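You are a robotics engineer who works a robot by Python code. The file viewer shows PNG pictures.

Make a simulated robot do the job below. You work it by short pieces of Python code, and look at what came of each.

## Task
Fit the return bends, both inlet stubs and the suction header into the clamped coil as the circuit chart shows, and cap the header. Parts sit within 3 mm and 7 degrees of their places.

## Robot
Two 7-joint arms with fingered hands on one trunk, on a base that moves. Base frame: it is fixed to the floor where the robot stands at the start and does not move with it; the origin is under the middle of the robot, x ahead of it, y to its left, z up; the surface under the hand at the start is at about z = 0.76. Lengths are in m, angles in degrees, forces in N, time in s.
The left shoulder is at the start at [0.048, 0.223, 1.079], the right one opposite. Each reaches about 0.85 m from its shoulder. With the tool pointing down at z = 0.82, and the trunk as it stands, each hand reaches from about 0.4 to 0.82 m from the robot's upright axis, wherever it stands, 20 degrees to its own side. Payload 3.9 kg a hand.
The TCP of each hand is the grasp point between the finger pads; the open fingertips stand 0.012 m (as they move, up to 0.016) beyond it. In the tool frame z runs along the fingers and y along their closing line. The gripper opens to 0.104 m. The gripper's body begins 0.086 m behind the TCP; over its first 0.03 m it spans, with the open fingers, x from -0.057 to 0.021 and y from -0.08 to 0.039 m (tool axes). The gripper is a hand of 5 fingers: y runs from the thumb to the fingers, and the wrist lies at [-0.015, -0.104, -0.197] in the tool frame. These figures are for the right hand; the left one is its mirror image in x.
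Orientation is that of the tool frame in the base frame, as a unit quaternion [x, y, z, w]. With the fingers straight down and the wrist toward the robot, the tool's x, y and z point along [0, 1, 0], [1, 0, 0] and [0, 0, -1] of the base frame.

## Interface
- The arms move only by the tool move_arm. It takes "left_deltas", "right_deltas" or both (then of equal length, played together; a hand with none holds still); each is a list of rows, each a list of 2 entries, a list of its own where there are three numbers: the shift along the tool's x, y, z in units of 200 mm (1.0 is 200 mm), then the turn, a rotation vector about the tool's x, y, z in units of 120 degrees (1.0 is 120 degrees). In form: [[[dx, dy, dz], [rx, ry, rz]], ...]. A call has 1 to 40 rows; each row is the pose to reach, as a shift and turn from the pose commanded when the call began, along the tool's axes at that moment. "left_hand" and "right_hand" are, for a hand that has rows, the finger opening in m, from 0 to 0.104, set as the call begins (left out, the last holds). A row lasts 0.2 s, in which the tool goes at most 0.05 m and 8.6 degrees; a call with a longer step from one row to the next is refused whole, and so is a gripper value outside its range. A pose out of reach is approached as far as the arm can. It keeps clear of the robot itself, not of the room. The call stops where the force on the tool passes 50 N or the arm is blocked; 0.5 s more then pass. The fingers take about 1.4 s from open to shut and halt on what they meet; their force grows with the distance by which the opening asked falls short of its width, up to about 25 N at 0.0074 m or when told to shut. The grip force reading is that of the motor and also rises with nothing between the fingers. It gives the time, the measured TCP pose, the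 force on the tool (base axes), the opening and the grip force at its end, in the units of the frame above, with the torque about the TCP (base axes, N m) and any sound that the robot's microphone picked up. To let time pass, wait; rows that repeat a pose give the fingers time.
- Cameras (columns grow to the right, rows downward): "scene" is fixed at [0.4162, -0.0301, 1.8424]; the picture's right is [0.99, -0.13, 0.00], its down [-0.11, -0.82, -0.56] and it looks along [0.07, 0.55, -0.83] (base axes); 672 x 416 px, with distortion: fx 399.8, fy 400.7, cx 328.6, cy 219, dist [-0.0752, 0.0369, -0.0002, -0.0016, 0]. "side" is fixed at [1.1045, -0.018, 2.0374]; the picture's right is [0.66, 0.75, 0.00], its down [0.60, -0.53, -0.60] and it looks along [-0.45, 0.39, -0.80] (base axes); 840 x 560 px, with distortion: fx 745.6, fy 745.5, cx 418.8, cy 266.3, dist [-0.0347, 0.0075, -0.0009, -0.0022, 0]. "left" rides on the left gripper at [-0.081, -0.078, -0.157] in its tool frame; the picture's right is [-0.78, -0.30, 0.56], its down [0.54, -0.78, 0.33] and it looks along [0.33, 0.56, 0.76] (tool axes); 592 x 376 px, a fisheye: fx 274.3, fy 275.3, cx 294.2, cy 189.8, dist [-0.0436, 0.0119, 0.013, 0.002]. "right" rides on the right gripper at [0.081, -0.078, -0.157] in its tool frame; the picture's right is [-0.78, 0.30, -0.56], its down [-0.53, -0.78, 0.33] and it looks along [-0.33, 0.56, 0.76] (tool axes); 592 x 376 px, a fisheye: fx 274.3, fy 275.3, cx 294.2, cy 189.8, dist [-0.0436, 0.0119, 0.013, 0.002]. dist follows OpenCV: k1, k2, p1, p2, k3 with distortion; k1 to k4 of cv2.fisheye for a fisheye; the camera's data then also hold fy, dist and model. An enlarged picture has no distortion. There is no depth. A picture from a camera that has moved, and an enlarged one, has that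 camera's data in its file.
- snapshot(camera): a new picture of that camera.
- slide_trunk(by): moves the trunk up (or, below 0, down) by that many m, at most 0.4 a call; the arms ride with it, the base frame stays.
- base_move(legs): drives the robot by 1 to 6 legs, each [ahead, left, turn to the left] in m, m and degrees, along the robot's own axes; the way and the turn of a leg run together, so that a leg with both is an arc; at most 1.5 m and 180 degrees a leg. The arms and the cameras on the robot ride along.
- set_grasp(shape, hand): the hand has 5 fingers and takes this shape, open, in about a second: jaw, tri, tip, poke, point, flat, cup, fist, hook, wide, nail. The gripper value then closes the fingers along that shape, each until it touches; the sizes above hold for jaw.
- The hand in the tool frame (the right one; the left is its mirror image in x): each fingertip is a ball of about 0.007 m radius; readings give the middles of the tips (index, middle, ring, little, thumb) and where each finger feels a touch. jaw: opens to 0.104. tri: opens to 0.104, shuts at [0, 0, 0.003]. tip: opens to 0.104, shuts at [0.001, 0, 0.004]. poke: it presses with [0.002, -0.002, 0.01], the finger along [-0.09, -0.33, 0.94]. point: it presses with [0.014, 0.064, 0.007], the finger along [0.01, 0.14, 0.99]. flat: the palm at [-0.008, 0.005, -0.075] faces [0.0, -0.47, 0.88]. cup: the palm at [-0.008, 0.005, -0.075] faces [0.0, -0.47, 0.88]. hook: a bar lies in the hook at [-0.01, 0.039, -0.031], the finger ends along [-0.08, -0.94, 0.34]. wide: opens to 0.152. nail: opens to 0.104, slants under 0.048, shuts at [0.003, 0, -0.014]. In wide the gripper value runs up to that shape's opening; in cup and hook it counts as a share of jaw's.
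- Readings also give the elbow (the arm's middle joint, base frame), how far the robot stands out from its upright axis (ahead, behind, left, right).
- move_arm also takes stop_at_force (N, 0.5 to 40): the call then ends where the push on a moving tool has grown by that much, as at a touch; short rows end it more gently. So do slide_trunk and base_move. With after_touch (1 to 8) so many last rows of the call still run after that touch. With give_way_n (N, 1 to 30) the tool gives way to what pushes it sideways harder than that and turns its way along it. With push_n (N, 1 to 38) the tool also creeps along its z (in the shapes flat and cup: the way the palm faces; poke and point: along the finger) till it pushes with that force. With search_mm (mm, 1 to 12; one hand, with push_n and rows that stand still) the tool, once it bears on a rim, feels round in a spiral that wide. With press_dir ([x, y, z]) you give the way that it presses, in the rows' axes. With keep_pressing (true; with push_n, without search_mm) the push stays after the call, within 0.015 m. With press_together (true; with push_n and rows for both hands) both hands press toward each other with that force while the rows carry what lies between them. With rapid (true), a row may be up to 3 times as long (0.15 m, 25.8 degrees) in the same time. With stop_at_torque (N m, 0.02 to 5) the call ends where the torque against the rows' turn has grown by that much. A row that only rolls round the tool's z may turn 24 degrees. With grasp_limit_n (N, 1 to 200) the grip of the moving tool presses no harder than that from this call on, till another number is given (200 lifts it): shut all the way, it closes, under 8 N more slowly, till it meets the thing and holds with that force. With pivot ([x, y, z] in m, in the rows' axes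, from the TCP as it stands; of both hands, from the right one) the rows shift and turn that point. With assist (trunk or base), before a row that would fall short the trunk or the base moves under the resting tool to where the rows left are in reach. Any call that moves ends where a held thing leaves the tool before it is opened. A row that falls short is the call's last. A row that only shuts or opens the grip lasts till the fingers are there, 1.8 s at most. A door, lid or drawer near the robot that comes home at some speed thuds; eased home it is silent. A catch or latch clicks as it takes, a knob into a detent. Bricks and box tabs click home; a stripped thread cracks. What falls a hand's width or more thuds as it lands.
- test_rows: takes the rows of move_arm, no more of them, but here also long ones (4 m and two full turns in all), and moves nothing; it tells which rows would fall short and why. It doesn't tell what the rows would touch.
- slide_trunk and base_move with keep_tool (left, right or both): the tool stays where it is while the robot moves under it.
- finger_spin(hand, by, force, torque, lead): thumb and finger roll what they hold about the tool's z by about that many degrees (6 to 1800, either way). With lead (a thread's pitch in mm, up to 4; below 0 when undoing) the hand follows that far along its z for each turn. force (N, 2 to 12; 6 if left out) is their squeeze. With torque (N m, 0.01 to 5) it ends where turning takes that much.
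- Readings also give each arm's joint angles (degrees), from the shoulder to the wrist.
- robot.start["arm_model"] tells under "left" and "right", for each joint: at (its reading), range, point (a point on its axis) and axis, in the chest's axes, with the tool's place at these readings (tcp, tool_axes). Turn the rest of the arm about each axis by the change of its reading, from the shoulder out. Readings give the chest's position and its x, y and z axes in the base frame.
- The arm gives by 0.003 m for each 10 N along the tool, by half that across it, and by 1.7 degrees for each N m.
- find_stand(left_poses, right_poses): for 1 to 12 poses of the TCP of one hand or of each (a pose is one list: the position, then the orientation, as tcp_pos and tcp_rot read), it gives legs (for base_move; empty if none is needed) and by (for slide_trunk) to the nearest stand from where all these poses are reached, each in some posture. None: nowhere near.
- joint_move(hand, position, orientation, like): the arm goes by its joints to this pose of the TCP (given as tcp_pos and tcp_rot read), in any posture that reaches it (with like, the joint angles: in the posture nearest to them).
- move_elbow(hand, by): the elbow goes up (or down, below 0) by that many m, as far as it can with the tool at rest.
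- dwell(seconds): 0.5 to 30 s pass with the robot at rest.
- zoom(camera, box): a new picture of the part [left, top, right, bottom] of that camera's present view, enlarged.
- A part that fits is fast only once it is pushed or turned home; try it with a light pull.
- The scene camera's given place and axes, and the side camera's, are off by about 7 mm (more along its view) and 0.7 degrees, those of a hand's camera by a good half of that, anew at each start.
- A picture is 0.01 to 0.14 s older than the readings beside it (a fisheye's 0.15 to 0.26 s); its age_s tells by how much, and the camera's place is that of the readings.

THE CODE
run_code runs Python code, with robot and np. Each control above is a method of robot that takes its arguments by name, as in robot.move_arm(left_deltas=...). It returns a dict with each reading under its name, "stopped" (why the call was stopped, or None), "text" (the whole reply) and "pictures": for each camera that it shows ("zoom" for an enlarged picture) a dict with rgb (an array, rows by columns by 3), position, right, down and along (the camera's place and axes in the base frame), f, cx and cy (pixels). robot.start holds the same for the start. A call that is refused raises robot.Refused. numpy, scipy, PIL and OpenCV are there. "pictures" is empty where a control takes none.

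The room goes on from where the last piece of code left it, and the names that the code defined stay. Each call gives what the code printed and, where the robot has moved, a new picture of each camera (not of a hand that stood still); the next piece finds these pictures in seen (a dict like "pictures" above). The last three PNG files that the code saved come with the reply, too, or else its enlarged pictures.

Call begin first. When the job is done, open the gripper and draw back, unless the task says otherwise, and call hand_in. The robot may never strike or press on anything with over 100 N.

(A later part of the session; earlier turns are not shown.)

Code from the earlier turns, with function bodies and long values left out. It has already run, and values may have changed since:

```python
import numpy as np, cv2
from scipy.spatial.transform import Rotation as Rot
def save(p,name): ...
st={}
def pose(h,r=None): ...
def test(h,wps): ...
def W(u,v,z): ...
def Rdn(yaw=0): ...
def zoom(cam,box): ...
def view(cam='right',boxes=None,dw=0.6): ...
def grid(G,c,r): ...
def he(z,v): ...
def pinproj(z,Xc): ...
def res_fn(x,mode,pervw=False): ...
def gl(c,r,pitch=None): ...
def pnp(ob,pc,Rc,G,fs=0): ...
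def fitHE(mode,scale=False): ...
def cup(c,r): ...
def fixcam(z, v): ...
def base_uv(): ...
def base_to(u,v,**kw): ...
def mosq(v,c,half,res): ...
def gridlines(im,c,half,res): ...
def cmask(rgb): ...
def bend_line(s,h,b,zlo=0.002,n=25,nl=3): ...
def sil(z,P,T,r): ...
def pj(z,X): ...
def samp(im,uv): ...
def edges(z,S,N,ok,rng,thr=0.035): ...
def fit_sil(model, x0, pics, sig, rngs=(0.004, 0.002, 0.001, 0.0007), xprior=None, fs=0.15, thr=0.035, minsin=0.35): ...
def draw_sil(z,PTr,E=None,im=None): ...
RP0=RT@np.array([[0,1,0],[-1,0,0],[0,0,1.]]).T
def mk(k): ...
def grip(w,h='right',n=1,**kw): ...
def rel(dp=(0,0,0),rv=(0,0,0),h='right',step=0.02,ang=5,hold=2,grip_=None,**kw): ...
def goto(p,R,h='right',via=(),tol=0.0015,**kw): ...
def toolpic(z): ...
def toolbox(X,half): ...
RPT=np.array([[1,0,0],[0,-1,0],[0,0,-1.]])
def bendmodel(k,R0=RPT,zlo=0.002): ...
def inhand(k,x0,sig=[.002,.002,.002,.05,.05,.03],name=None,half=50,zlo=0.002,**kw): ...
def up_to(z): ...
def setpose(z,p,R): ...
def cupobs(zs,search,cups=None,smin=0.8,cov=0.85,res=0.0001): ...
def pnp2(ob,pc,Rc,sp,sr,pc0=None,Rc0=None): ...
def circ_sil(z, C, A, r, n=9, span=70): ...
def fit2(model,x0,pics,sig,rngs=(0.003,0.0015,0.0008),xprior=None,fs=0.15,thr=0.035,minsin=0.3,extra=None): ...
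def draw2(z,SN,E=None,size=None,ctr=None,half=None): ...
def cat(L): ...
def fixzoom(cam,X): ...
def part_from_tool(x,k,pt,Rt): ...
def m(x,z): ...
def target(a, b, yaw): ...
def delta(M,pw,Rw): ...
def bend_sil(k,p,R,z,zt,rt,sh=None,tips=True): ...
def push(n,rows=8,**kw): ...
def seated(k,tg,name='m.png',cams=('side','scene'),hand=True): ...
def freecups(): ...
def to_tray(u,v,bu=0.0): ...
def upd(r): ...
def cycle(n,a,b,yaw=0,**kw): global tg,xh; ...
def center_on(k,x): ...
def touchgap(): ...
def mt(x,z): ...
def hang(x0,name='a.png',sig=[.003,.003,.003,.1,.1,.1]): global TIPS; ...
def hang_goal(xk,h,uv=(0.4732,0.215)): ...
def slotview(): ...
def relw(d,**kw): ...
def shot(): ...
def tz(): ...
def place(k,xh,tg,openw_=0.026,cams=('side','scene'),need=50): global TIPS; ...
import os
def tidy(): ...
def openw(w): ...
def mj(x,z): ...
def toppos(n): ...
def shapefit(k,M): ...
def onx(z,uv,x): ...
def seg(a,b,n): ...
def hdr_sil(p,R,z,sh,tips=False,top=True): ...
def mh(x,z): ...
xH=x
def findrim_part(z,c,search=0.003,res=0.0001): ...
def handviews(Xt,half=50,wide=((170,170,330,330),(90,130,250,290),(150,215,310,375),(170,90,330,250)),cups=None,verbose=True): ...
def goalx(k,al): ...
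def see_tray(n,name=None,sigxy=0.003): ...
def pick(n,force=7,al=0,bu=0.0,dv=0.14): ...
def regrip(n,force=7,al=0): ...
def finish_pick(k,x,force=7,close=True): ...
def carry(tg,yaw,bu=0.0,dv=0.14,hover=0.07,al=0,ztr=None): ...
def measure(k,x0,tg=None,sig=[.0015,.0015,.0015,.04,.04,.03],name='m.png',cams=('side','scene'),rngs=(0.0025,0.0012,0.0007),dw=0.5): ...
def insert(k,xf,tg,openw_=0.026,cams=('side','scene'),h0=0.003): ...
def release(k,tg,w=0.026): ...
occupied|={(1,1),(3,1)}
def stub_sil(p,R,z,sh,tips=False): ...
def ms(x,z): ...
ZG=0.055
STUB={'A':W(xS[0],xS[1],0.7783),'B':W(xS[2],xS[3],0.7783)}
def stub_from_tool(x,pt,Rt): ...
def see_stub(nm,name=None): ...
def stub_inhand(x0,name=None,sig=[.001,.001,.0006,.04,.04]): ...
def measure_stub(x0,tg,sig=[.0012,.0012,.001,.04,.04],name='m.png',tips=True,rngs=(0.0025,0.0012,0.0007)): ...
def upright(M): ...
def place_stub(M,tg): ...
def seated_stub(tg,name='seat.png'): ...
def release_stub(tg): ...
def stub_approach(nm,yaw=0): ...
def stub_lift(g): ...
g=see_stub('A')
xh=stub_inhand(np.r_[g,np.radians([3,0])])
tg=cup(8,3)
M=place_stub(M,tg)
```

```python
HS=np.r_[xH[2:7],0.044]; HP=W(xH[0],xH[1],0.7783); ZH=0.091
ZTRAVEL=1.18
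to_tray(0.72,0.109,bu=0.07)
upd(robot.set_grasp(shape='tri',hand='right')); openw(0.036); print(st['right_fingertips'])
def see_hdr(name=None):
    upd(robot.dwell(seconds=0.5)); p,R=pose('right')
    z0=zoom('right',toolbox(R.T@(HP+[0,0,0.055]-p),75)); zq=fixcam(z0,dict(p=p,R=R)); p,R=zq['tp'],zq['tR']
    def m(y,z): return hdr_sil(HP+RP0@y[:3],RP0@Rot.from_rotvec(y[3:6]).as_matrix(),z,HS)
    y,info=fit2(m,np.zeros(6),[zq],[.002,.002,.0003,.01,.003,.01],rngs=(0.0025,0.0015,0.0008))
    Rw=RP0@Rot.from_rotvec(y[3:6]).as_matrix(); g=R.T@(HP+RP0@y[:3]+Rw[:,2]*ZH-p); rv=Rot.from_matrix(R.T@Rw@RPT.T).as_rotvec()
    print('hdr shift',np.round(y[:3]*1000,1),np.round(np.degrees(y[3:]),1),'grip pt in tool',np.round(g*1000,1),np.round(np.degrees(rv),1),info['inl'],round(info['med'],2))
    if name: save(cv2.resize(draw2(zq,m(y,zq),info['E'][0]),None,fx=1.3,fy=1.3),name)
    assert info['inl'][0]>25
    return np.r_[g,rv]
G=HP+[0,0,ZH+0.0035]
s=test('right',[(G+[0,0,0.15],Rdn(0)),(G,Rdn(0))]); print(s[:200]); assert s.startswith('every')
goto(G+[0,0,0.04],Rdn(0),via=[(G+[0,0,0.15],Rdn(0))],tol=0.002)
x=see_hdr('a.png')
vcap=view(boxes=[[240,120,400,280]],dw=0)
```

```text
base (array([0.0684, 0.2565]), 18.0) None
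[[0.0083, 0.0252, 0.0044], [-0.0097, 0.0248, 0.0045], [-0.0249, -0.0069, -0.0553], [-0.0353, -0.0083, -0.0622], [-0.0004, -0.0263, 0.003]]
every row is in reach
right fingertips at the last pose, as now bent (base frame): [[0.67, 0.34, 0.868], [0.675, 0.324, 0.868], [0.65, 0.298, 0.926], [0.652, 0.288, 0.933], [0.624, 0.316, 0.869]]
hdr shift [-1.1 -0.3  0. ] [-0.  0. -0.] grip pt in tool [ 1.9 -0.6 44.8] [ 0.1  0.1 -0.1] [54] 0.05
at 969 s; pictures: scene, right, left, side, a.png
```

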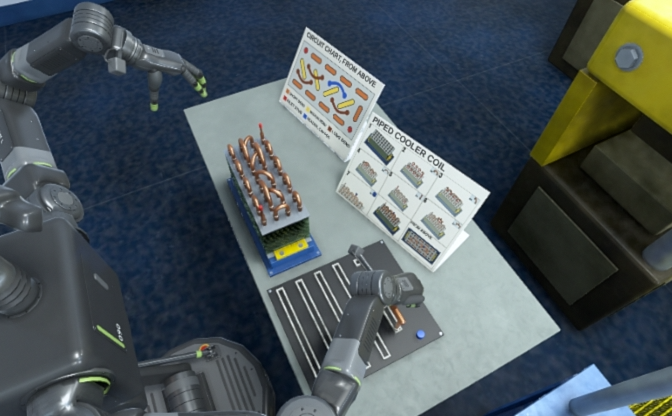

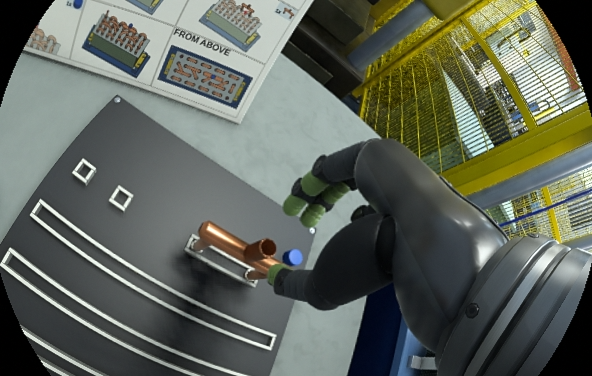

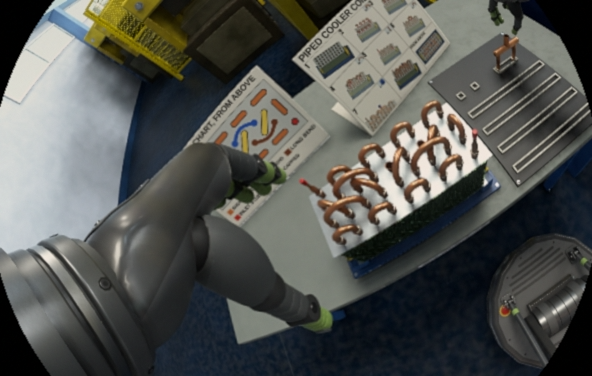

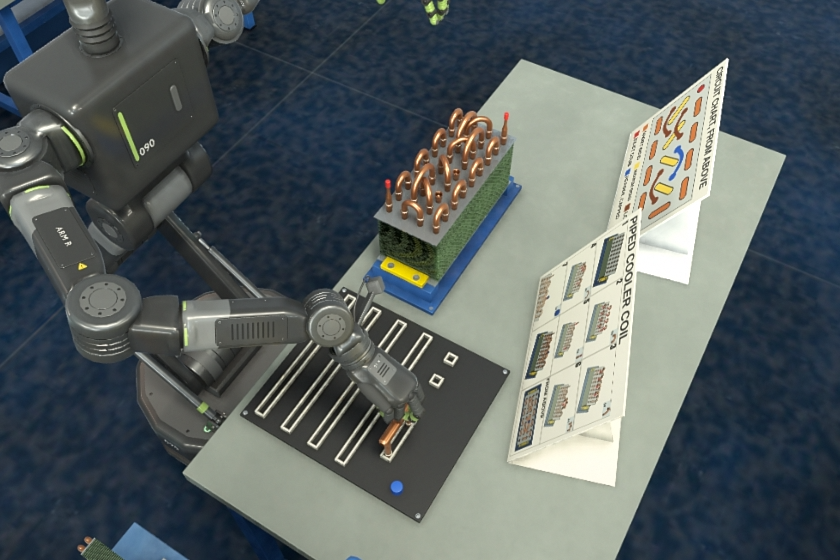

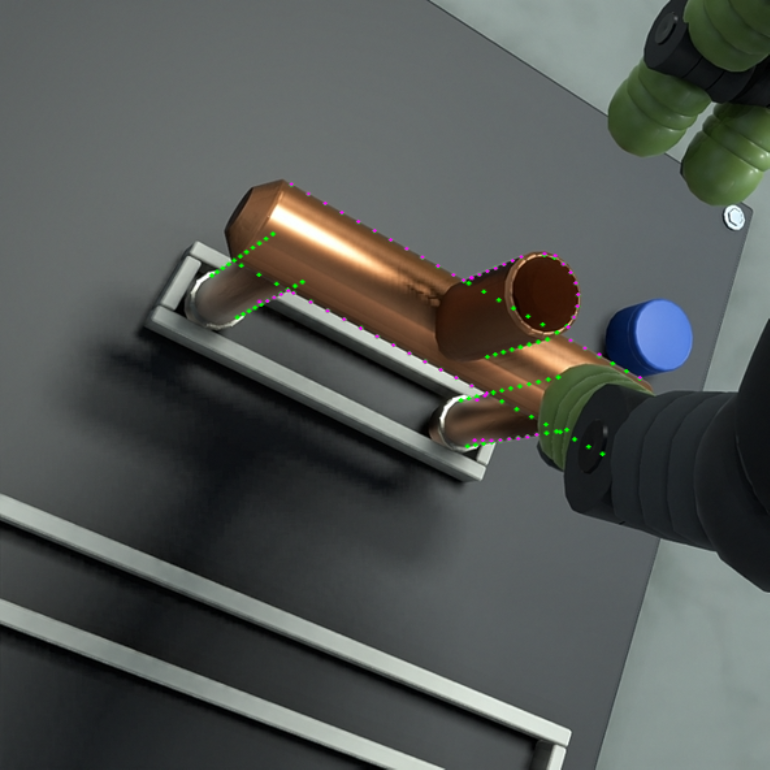

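```python
import inspect
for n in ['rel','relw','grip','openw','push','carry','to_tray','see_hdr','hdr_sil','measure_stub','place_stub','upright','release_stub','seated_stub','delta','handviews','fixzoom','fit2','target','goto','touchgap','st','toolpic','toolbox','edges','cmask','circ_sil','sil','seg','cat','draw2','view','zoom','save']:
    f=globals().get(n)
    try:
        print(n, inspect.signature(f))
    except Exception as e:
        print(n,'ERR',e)
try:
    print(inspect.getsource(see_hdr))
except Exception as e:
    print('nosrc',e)
st()
```

```text
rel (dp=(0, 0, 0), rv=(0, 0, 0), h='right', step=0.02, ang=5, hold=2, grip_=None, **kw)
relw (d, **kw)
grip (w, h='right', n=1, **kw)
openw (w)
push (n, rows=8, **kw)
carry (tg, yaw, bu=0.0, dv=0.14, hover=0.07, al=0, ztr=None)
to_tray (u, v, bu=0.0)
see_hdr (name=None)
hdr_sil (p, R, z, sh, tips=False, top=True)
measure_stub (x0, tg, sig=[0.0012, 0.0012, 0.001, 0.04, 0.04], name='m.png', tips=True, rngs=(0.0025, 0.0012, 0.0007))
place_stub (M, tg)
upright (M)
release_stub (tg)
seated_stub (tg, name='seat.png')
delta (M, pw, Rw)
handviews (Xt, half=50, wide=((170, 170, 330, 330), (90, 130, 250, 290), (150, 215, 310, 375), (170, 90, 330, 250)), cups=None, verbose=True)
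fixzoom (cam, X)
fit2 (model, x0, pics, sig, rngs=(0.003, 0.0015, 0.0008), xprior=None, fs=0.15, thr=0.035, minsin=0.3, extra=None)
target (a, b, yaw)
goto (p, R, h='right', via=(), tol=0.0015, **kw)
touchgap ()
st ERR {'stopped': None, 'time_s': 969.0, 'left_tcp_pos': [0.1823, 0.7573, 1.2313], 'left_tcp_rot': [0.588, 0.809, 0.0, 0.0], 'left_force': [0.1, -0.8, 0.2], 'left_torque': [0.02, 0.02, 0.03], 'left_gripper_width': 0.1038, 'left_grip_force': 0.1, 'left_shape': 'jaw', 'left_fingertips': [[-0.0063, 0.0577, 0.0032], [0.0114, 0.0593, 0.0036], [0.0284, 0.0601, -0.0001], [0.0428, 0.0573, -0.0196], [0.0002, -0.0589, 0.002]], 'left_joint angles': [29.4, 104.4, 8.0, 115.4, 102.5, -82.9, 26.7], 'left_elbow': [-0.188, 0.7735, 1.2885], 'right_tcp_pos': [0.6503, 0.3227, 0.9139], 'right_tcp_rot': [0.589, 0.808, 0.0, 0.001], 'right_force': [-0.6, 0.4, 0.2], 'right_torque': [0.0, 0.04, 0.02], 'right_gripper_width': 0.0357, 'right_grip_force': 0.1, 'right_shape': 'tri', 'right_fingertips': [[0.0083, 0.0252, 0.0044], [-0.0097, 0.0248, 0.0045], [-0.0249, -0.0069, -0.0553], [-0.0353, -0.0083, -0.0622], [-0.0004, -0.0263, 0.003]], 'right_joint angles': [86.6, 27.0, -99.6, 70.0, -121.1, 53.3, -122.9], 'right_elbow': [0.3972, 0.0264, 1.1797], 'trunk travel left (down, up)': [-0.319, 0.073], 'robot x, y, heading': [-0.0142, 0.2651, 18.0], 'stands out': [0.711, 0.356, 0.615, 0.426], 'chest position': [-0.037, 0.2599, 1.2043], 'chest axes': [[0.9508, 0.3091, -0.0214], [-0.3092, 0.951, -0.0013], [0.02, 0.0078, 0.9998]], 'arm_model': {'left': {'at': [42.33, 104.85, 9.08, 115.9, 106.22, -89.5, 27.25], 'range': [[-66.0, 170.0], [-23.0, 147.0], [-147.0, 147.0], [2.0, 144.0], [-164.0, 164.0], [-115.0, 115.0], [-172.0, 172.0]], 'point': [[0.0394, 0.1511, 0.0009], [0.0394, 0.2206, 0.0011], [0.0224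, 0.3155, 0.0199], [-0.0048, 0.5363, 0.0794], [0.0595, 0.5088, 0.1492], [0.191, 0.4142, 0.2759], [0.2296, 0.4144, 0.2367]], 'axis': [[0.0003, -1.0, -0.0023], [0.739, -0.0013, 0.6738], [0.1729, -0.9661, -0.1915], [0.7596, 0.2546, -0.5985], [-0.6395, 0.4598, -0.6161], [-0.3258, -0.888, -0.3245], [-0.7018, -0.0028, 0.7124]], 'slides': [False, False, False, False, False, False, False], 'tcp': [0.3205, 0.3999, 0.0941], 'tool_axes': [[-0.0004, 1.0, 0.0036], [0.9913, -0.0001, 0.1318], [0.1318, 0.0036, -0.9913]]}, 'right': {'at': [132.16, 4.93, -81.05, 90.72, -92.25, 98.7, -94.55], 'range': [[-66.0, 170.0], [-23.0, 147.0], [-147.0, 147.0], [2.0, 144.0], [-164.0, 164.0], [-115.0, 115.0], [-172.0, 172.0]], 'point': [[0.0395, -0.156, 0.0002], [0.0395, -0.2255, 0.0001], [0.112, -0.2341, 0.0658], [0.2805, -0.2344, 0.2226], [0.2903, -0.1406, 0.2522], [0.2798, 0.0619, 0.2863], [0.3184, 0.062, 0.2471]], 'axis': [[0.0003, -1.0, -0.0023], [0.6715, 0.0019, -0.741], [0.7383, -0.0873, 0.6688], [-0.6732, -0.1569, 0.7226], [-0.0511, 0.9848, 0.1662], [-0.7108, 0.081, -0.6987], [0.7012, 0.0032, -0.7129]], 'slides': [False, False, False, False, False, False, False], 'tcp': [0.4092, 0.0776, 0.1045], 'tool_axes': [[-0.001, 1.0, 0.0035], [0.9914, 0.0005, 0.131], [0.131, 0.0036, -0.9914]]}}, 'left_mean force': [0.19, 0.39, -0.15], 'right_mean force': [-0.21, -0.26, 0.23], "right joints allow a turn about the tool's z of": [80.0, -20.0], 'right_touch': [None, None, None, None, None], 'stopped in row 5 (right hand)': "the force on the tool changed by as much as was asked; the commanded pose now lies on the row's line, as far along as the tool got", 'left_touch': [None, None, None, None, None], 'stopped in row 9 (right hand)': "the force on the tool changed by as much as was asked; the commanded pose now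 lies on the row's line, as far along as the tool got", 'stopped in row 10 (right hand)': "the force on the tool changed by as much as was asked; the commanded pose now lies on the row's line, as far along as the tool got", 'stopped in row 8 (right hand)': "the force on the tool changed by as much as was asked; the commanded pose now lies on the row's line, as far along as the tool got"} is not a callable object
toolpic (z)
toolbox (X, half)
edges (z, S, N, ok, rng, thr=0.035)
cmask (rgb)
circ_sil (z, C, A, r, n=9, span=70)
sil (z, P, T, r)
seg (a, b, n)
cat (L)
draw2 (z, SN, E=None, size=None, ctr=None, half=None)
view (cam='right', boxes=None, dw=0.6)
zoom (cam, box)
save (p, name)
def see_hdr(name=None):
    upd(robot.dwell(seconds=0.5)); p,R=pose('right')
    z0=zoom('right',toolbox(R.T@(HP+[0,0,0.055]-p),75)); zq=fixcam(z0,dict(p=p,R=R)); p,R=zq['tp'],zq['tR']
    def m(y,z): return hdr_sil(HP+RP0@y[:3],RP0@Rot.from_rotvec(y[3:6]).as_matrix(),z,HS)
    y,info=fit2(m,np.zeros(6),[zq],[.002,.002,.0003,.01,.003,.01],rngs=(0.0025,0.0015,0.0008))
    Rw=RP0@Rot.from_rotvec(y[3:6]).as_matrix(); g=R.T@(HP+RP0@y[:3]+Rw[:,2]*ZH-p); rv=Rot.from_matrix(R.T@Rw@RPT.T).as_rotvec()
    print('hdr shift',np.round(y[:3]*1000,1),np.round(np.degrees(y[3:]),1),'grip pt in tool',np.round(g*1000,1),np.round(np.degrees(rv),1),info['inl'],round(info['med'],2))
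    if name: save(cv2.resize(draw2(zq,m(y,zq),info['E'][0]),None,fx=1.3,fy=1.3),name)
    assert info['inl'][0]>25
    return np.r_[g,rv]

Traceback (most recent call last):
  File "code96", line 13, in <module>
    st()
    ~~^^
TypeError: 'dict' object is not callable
at 969 s; pictures: none, as the robot has not moved
```

```python
x=see_hdr('pick.png')
s=robot.snapshot(camera='right')['pictures']['right']
save(cv2.resize(s['rgb'],None,fx=1.8,fy=1.8),'snap.png')
print(st['right_gripper_width'],st['right_fingertips'])
```

```text
hdr shift [-1.1 -0.3  0.1] [-0.   0.  -0.1] grip pt in tool [ 1.8 -0.5 44.7] [ 0.   0.1 -0.1] [52] 0.05
0.0357 [[0.0083, 0.0252, 0.0044], [-0.0097, 0.0248, 0.0045], [-0.0249, -0.0069, -0.0553], [-0.0353, -0.0083, -0.0622], [-0.0004, -0.0263, 0.003]]
at 970 s; pictures: scene, side, pick.png, snap.png
```

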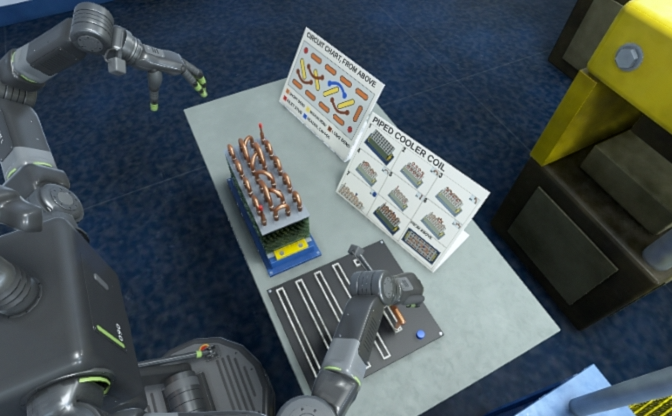

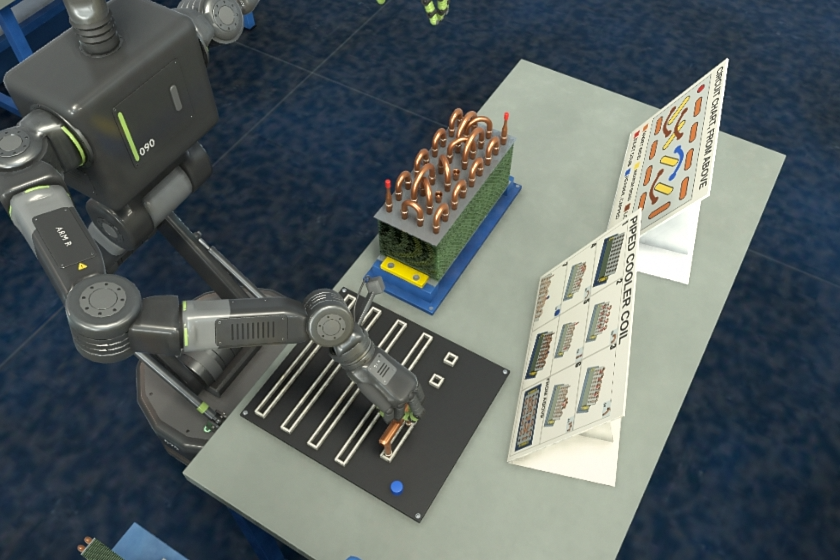

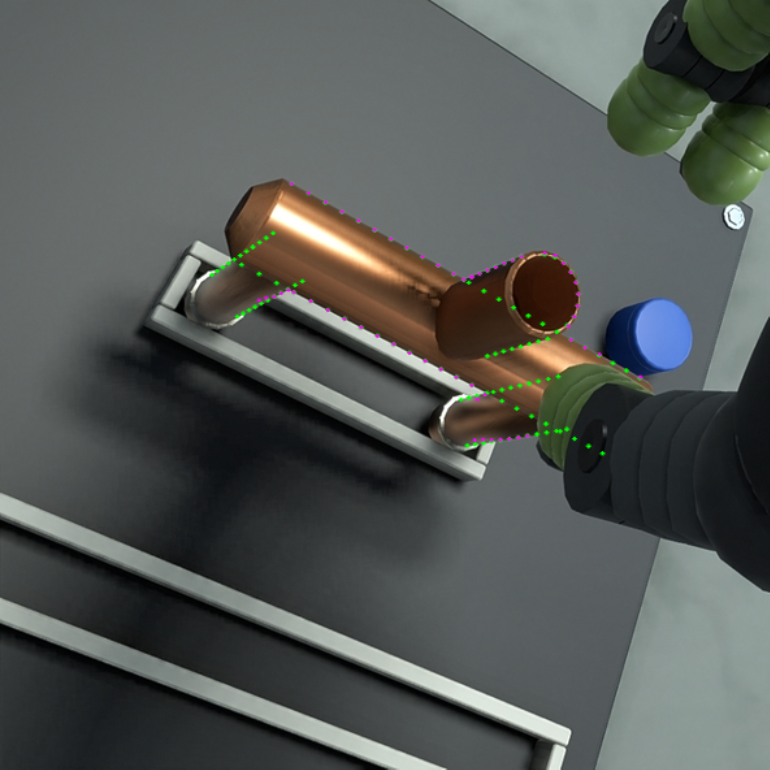

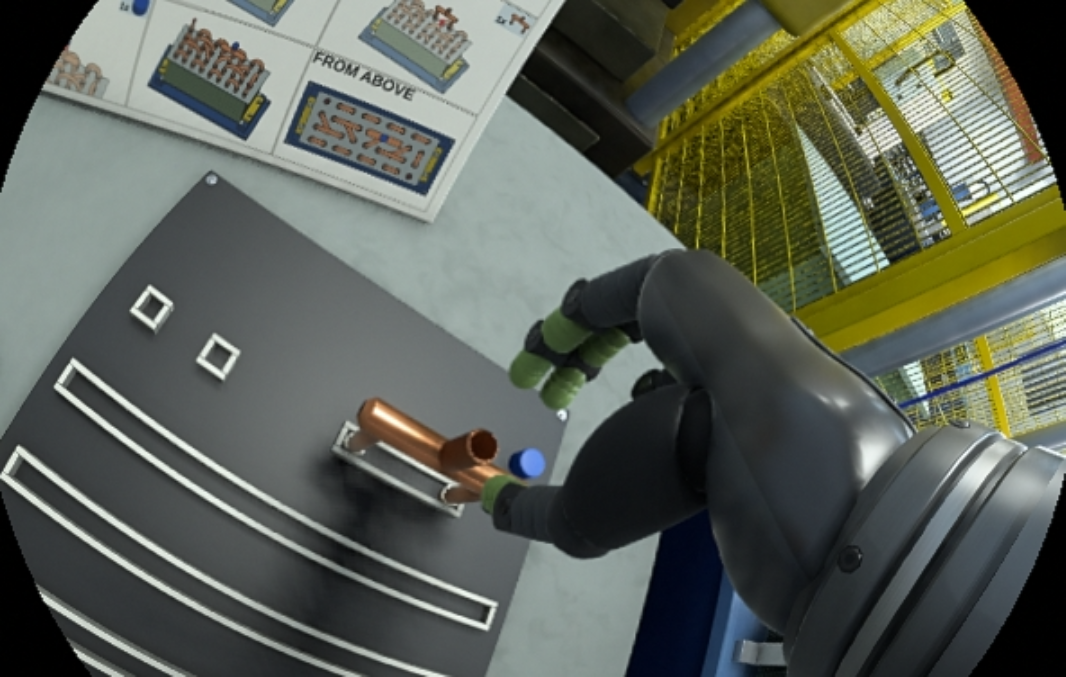

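```python
assert st['right_gripper_width']>0.033
off=np.array([0,0.0017,0.0035])
r=rel(x[:3]-off-[0,0,0.02],step=0.01,stop_at_force=3); assert not r['stopped']
x=see_hdr('pick.png')
r=rel(x[:3]-off,step=0.005,stop_at_force=3); assert not r['stopped']
x=see_hdr('pick.png')
print(st['right_touch'],st['right_mean force'])
```

```text
hdr shift [-0.1 -0.5  0.1] [-0.  0.  0.] grip pt in tool [-0.8  1.3 23.9] [ 0.1  0.  -0.3] [53] 0.06
hdr shift [-0.4  0.1  0.1] [0.3 0.  0. ] grip pt in tool [1.1 2.2 2.8] [ 0.3  0.1 -0.2] [53] 0.03
[None, None, None, None, None] [-0.2, 0.3, -0.07]
at 974 s; pictures: scene, right, side, pick.png
```

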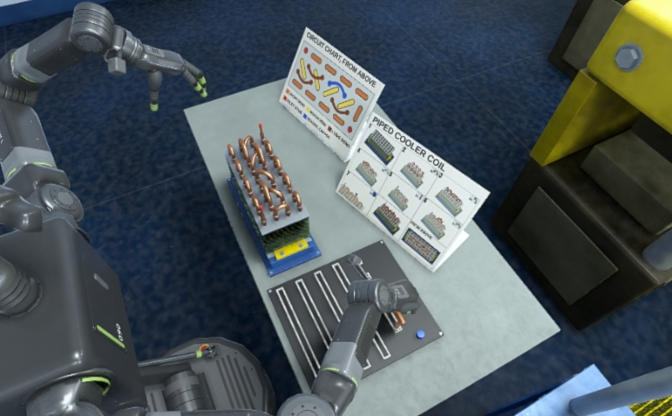

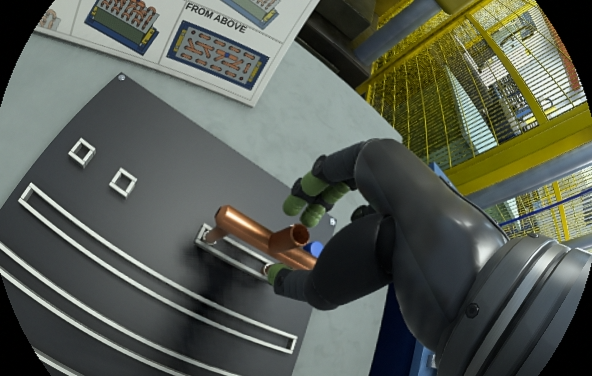

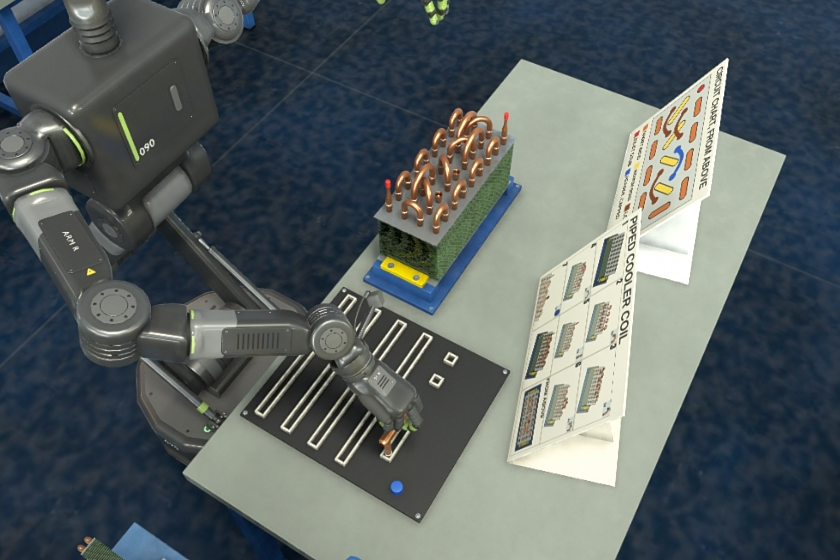

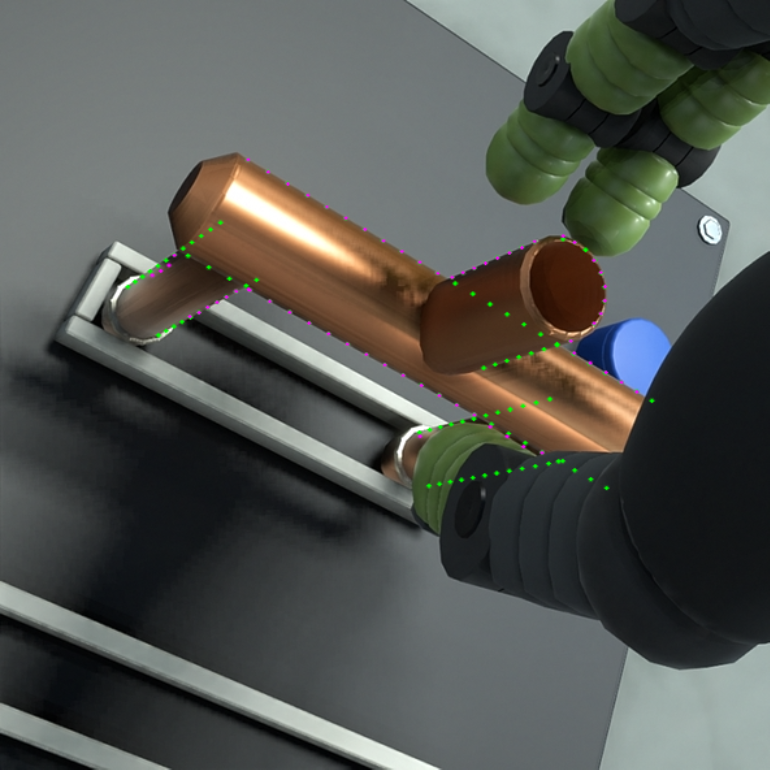

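```python
off=np.array([-0.0004,0.0015,0.0033])
for i in range(3):
    d=x[:3]-off
    if np.abs(d[:2]).max()<0.0007: break
    rel(d*0.8,step=0.002); x=see_hdr('pick.png')
grip(0.022,grasp_limit_n=8); upd(robot.dwell(seconds=0.5)); print(st['right_gripper_width'],st['right_fingertips'],st['right_touch'])
x=see_hdr('pick.png')
```

```text
hdr shift [-0.9 -0.1 -0. ] [0.3 0.  0. ] grip pt in tool [0.5 1.4 3.8] [ 0.4  0.  -0.3] [51] 0.04
hdr shift [-0.9  0.6 -0. ] [0.2 0.  0.1] grip pt in tool [-1.5  0.4  2.8] [ 0.3  0.1 -0.3] [49] 0.05
hdr shift [-0.8  0.5 -0.1] [ 0.2  0.1 -0. ] grip pt in tool [-0.2  1.5  1.4] [ 0.2  0.  -0.2] [49] 0.04
0.0229 [[0.0077, 0.0181, 0.0044], [-0.0093, 0.0182, 0.0044], [-0.0249, -0.0069, -0.0553], [-0.036, -0.0073, -0.0628], [0.0003, -0.0185, 0.0035]] [None, None, None, None, None]
hdr shift [-0.7  0.6 -0.1] [0.2 0.1 0. ] grip pt in tool [-0.2  1.5  1.4] [ 0.3 -0.  -0.2] [43] 0.05
at 980 s; pictures: scene, right, side, pick.png
```

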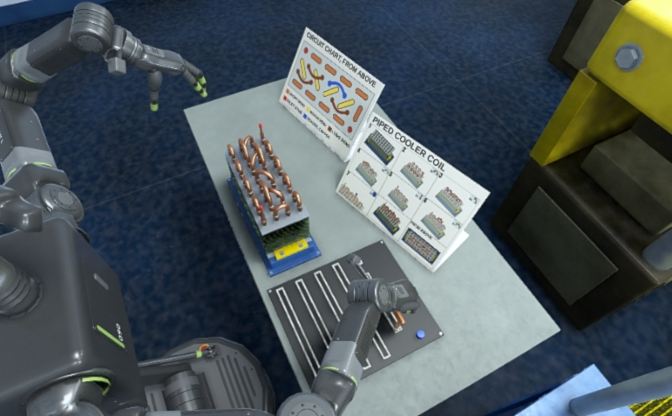

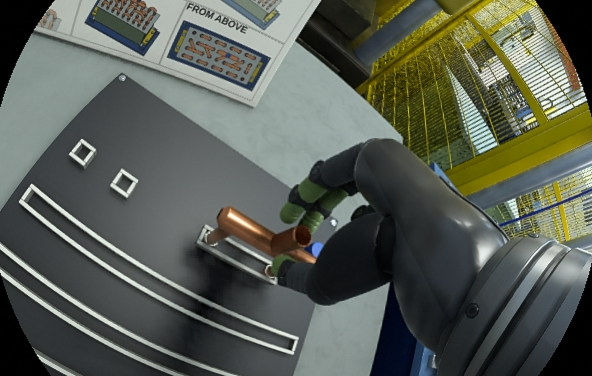

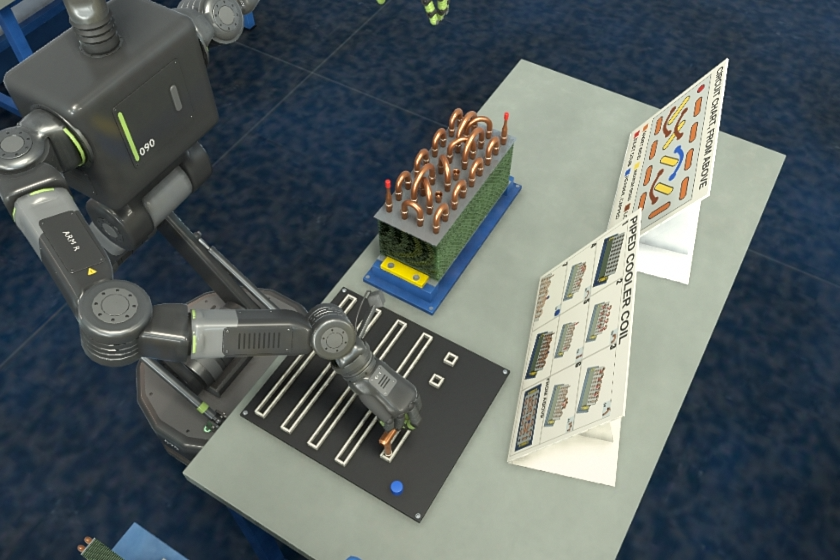

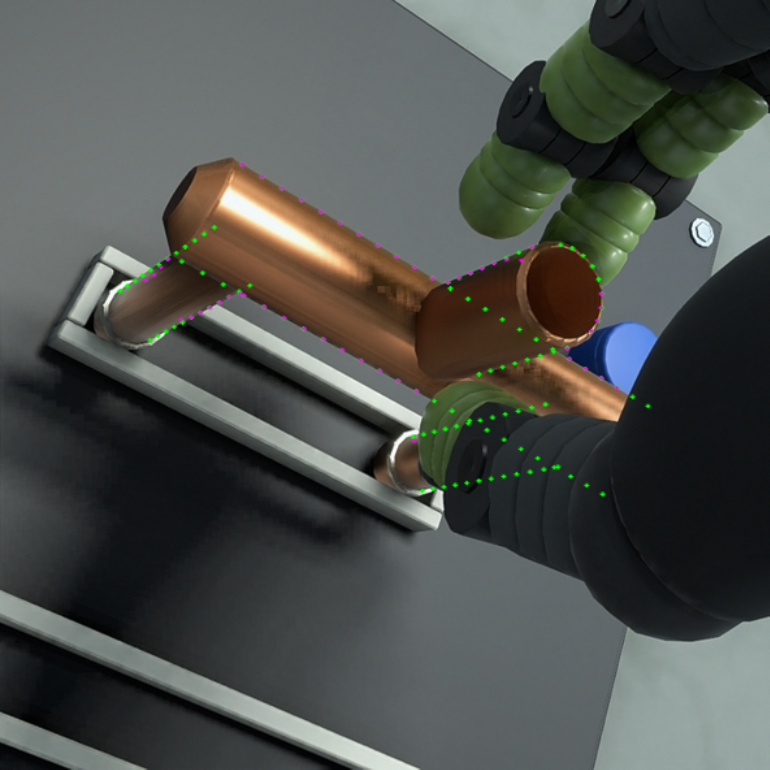

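```python
grip(0.0,grasp_limit_n=7); upd(robot.dwell(seconds=1.0))
print(st['right_gripper_width'],st['right_grip_force'],st['right_fingertips'],st['right_touch'],st['right_mean force'])
x=see_hdr('pick.png')
```

```text
0.0094 5.3 [[0.0082, 0.011, 0.0042], [-0.0087, 0.011, 0.0039], [-0.0249, -0.0063, -0.0622], [-0.0361, -0.0061, -0.0695], [-0.0004, -0.0127, 0.0031]] [[0.0052, 0.0073, 0.0042], [-0.0051, 0.0069, 0.0039], None, None, [-0.0011, -0.0068, 0.0028]] [0.36, 0.0, 0.0]
hdr shift [-0.4  0.9 -0.1] [-0.4  0.   0.2] grip pt in tool [0.1 0.2 1.4] [-0.3  0.1 -0.4] [39] 0.07
at 982 s; pictures: scene, right, side, pick.png
```

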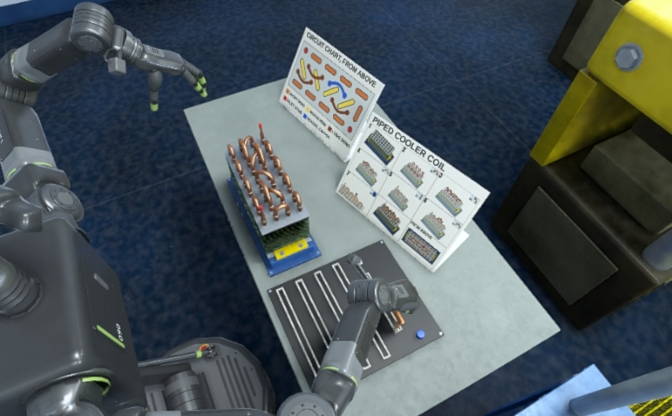

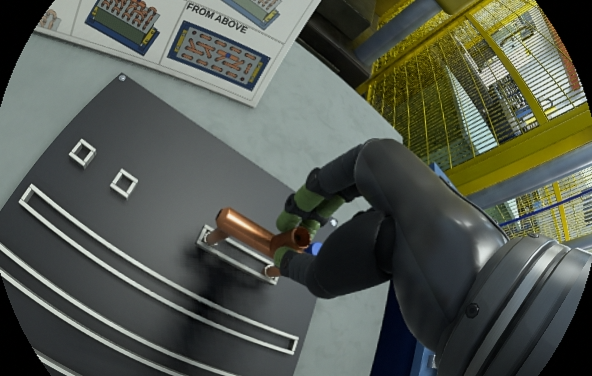

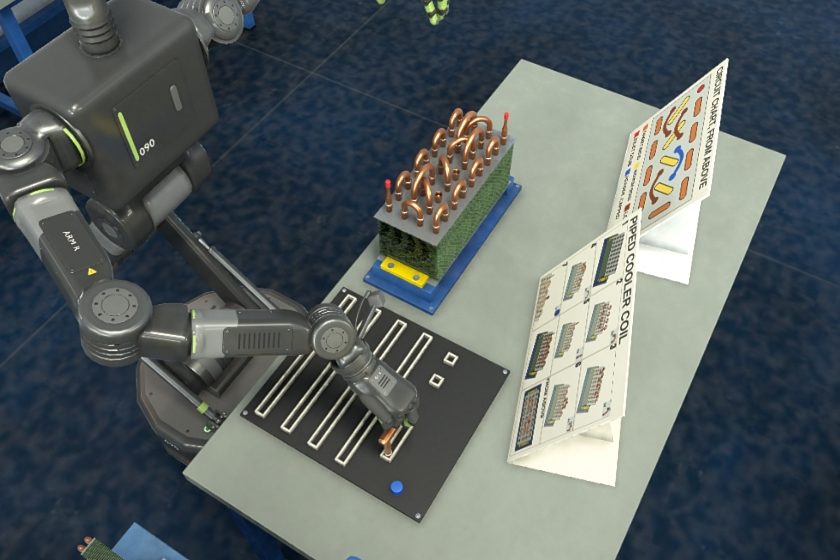

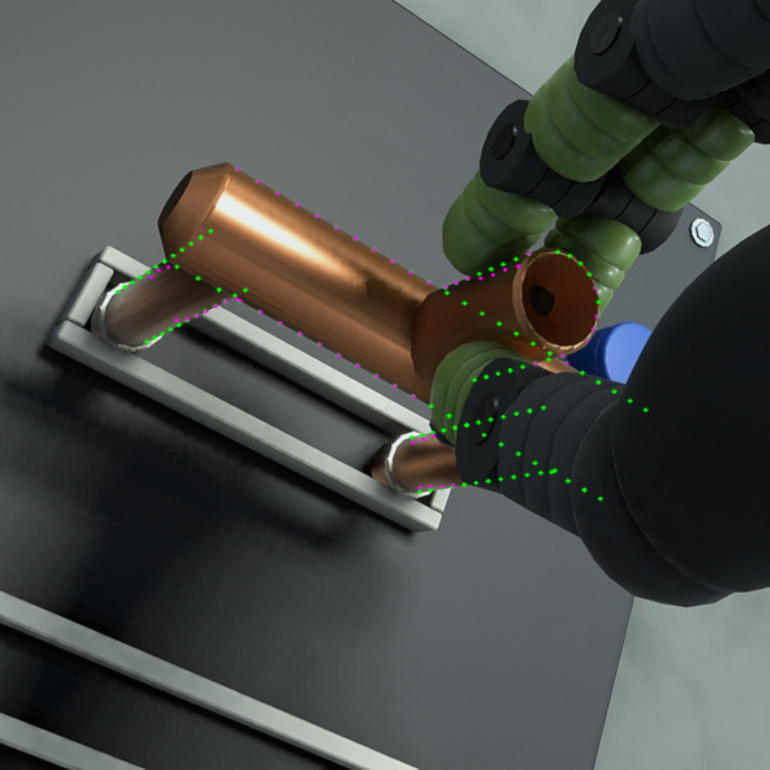

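```python
def hdr_from_tool(x,pt,Rt):
    Rp=Rt@Rot.from_rotvec(x[3:6]).as_matrix()@RPT; g=pt+Rt@x[:3]
    return g-Rp[:,2]*ZH,Rp
def hdr_inhand(x0,name='m.png',tips=True):
    upd(robot.dwell(seconds=0.6)); x0=np.array(x0)
    z=toolpic(zoom('right',toolbox(x0[:3]+[0,0,0.04],75)))
    def m(x,z): return hdr_sil(*hdr_from_tool(x,np.zeros(3),np.eye(3)),z,HS,tips=tips)
    x,info=fit2(m,x0,[z],[.001,.001,.0007,.03,.03,.03],rngs=(0.003,0.0015,0.0008))
    print('hdr in tool',np.round(x[:3]*1000,1),np.round(np.degrees(x[3:]),1),info['n'],info['inl'],round(info['med'],2))
    if name: save(cv2.resize(draw2(z,m(x,z),info['E'][0]),None,fx=1.3,fy=1.3),name)
    return x
grip(0.0,grasp_limit_n=9); upd(robot.dwell(seconds=0.5))
print(st['right_grip_force'],st['right_touch'])
r=relw([0,0,0.02],step=0.004); upd(robot.dwell(seconds=0.6))
print(st['right_grip_force'],st['right_touch'],st['right_mean force'])
xh=hdr_inhand(x,name='pick.png')
```

```text
6.7 [[0.0051, 0.0074, 0.0042], [-0.0052, 0.0068, 0.0038], None, None, [-0.0011, -0.0065, 0.0019]]
8.5 [[0.0047, 0.0058, 0.0025], [-0.005, 0.0068, 0.004], None, None, [-0.0013, -0.0069, 0.0024]] [0.24, 0.05, -0.5]
hdr in tool [ 0.3 -1.2  1.3] [-3.5 -0.5 -1.6] [69] [53] 0.14
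at 986 s; pictures: scene, right, side, pick.png
```

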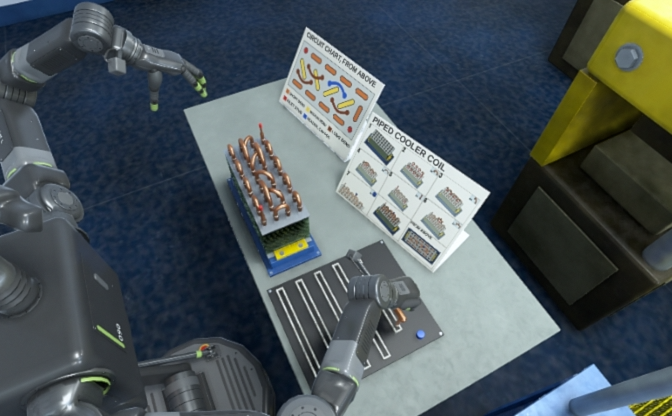

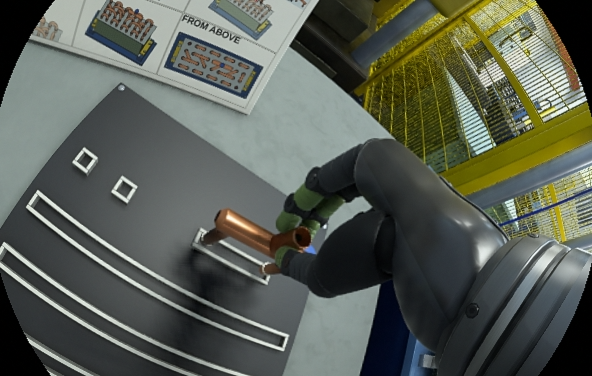

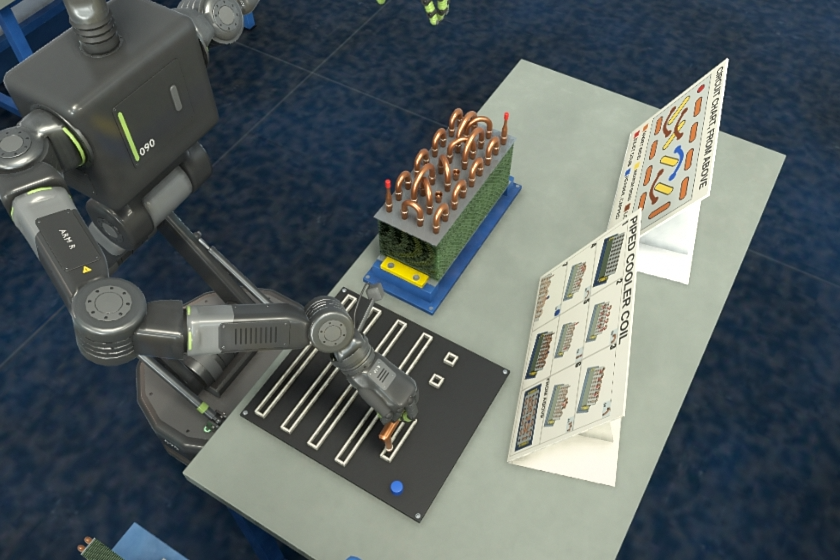

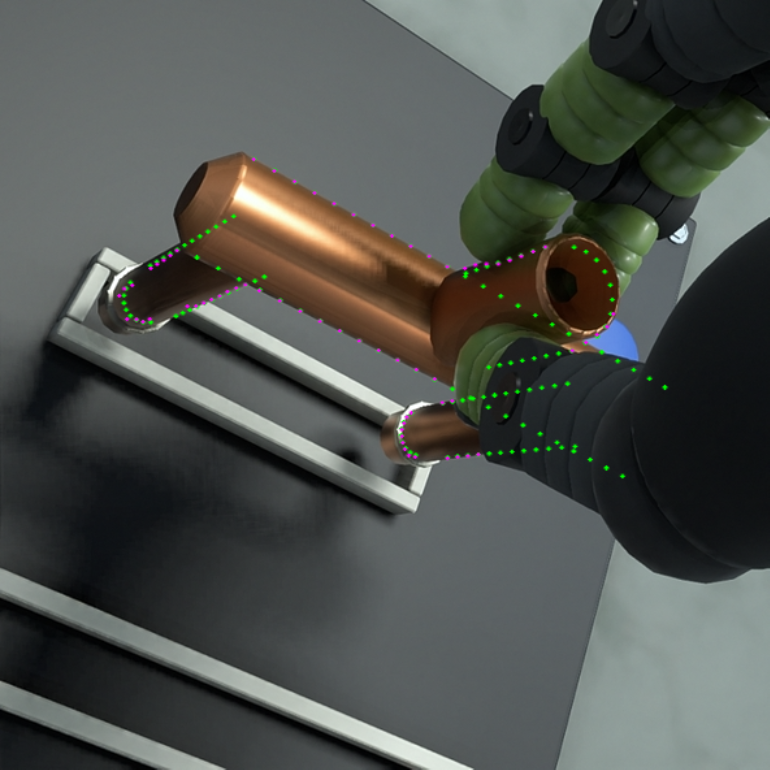

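```python
xh=hdr_inhand(x,name='pick.png',tips=False)
r=relw([0,0,0.04],step=0.008)
xh=hdr_inhand(xh,name='pick.png',tips=False)
print(st['right_grip_force'],st['right_touch'],st['right_mean force'])
```

```text
hdr in tool [ 0.1 -0.1  1.4] [-1.2  1.4 -2.6] [54] [41] 0.06
hdr in tool [ 0.2 -0.2  1.4] [-1.2  2.5 -3.4] [58] [46] 0.06
8.8 [[0.0049, 0.006, 0.0033], [-0.0057, 0.0072, 0.0053], None, None, [-0.0012, -0.0073, 0.0036]] [0.09, -0.09, -0.7]
at 989 s; pictures: scene, right, side, pick.png
```

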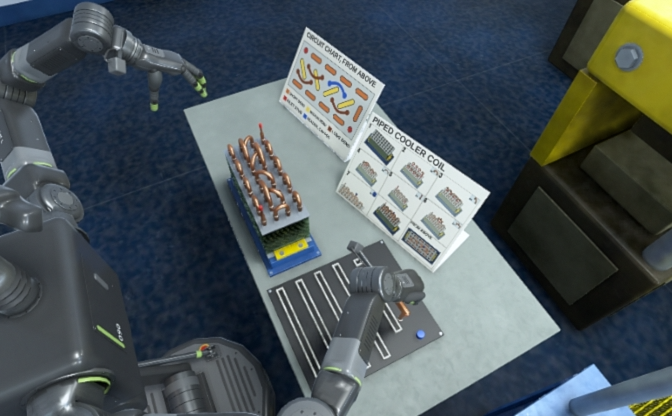

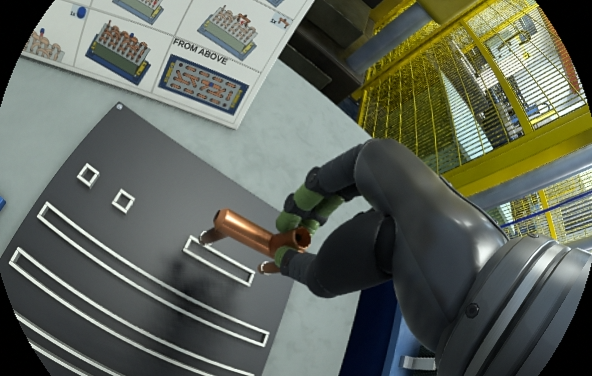

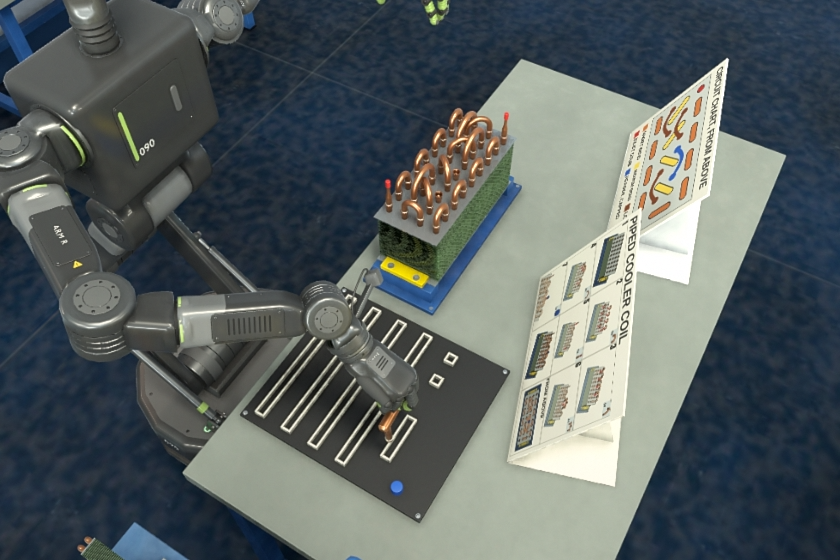

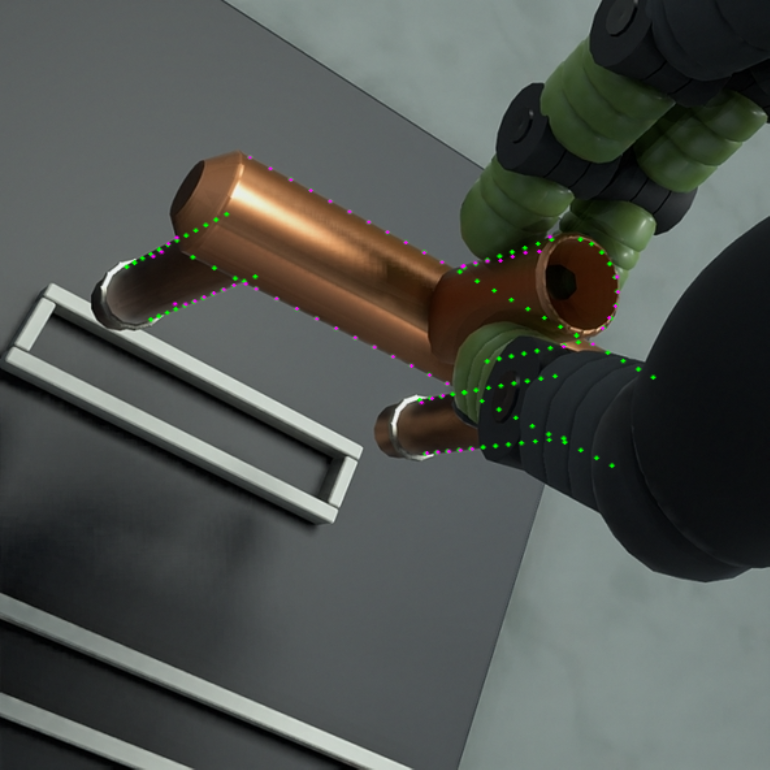

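```python
for i in range(3):
    upd(robot.dwell(seconds=3))
    xh=hdr_inhand(xh,name='pick.png',tips=False)
    print(st['right_grip_force'],st['right_gripper_width'],st['right_touch'],st['right_fingertips'][0],st['right_fingertips'][1],st['right_fingertips'][4])
```

```text
hdr in tool [-0.1 -0.2  1.4] [ 0.3  1.1 -2.3] [55] [47] 0.07
9.2 0.0089 [[0.0052, 0.0074, 0.0037], [-0.0048, 0.0067, 0.0049], None, None, [-0.001, -0.0072, 0.0032]] [0.0079, 0.0103, 0.0041] [-0.0072, 0.0101, 0.0035] [0.0008, -0.012, 0.0032]
hdr in tool [-0.  -0.1  1.5] [ 0.4  1.2 -2.3] [55] [46] 0.08
8.8 0.0088 [[0.005, 0.0069, 0.0042], [-0.0048, 0.0072, 0.0044], None, None, [-0.0012, -0.0065, 0.0034]] [0.0079, 0.0103, 0.0041] [-0.0076, 0.0099, 0.0038] [0.0007, -0.0128, 0.0032]
hdr in tool [-0.3 -0.2  1.7] [-0.4  1.2 -3.2] [54] [41] 0.09
9.1 0.0079 [[0.0041, 0.0069, 0.0039], [-0.0049, 0.0067, 0.0052], None, None, [-0.0008, -0.0069, 0.0031]] [0.0079, 0.0103, 0.0041] [-0.0076, 0.0099, 0.0038] [0.0007, -0.0128, 0.0032]
at 1000 s; pictures: scene, side, pick.png
```

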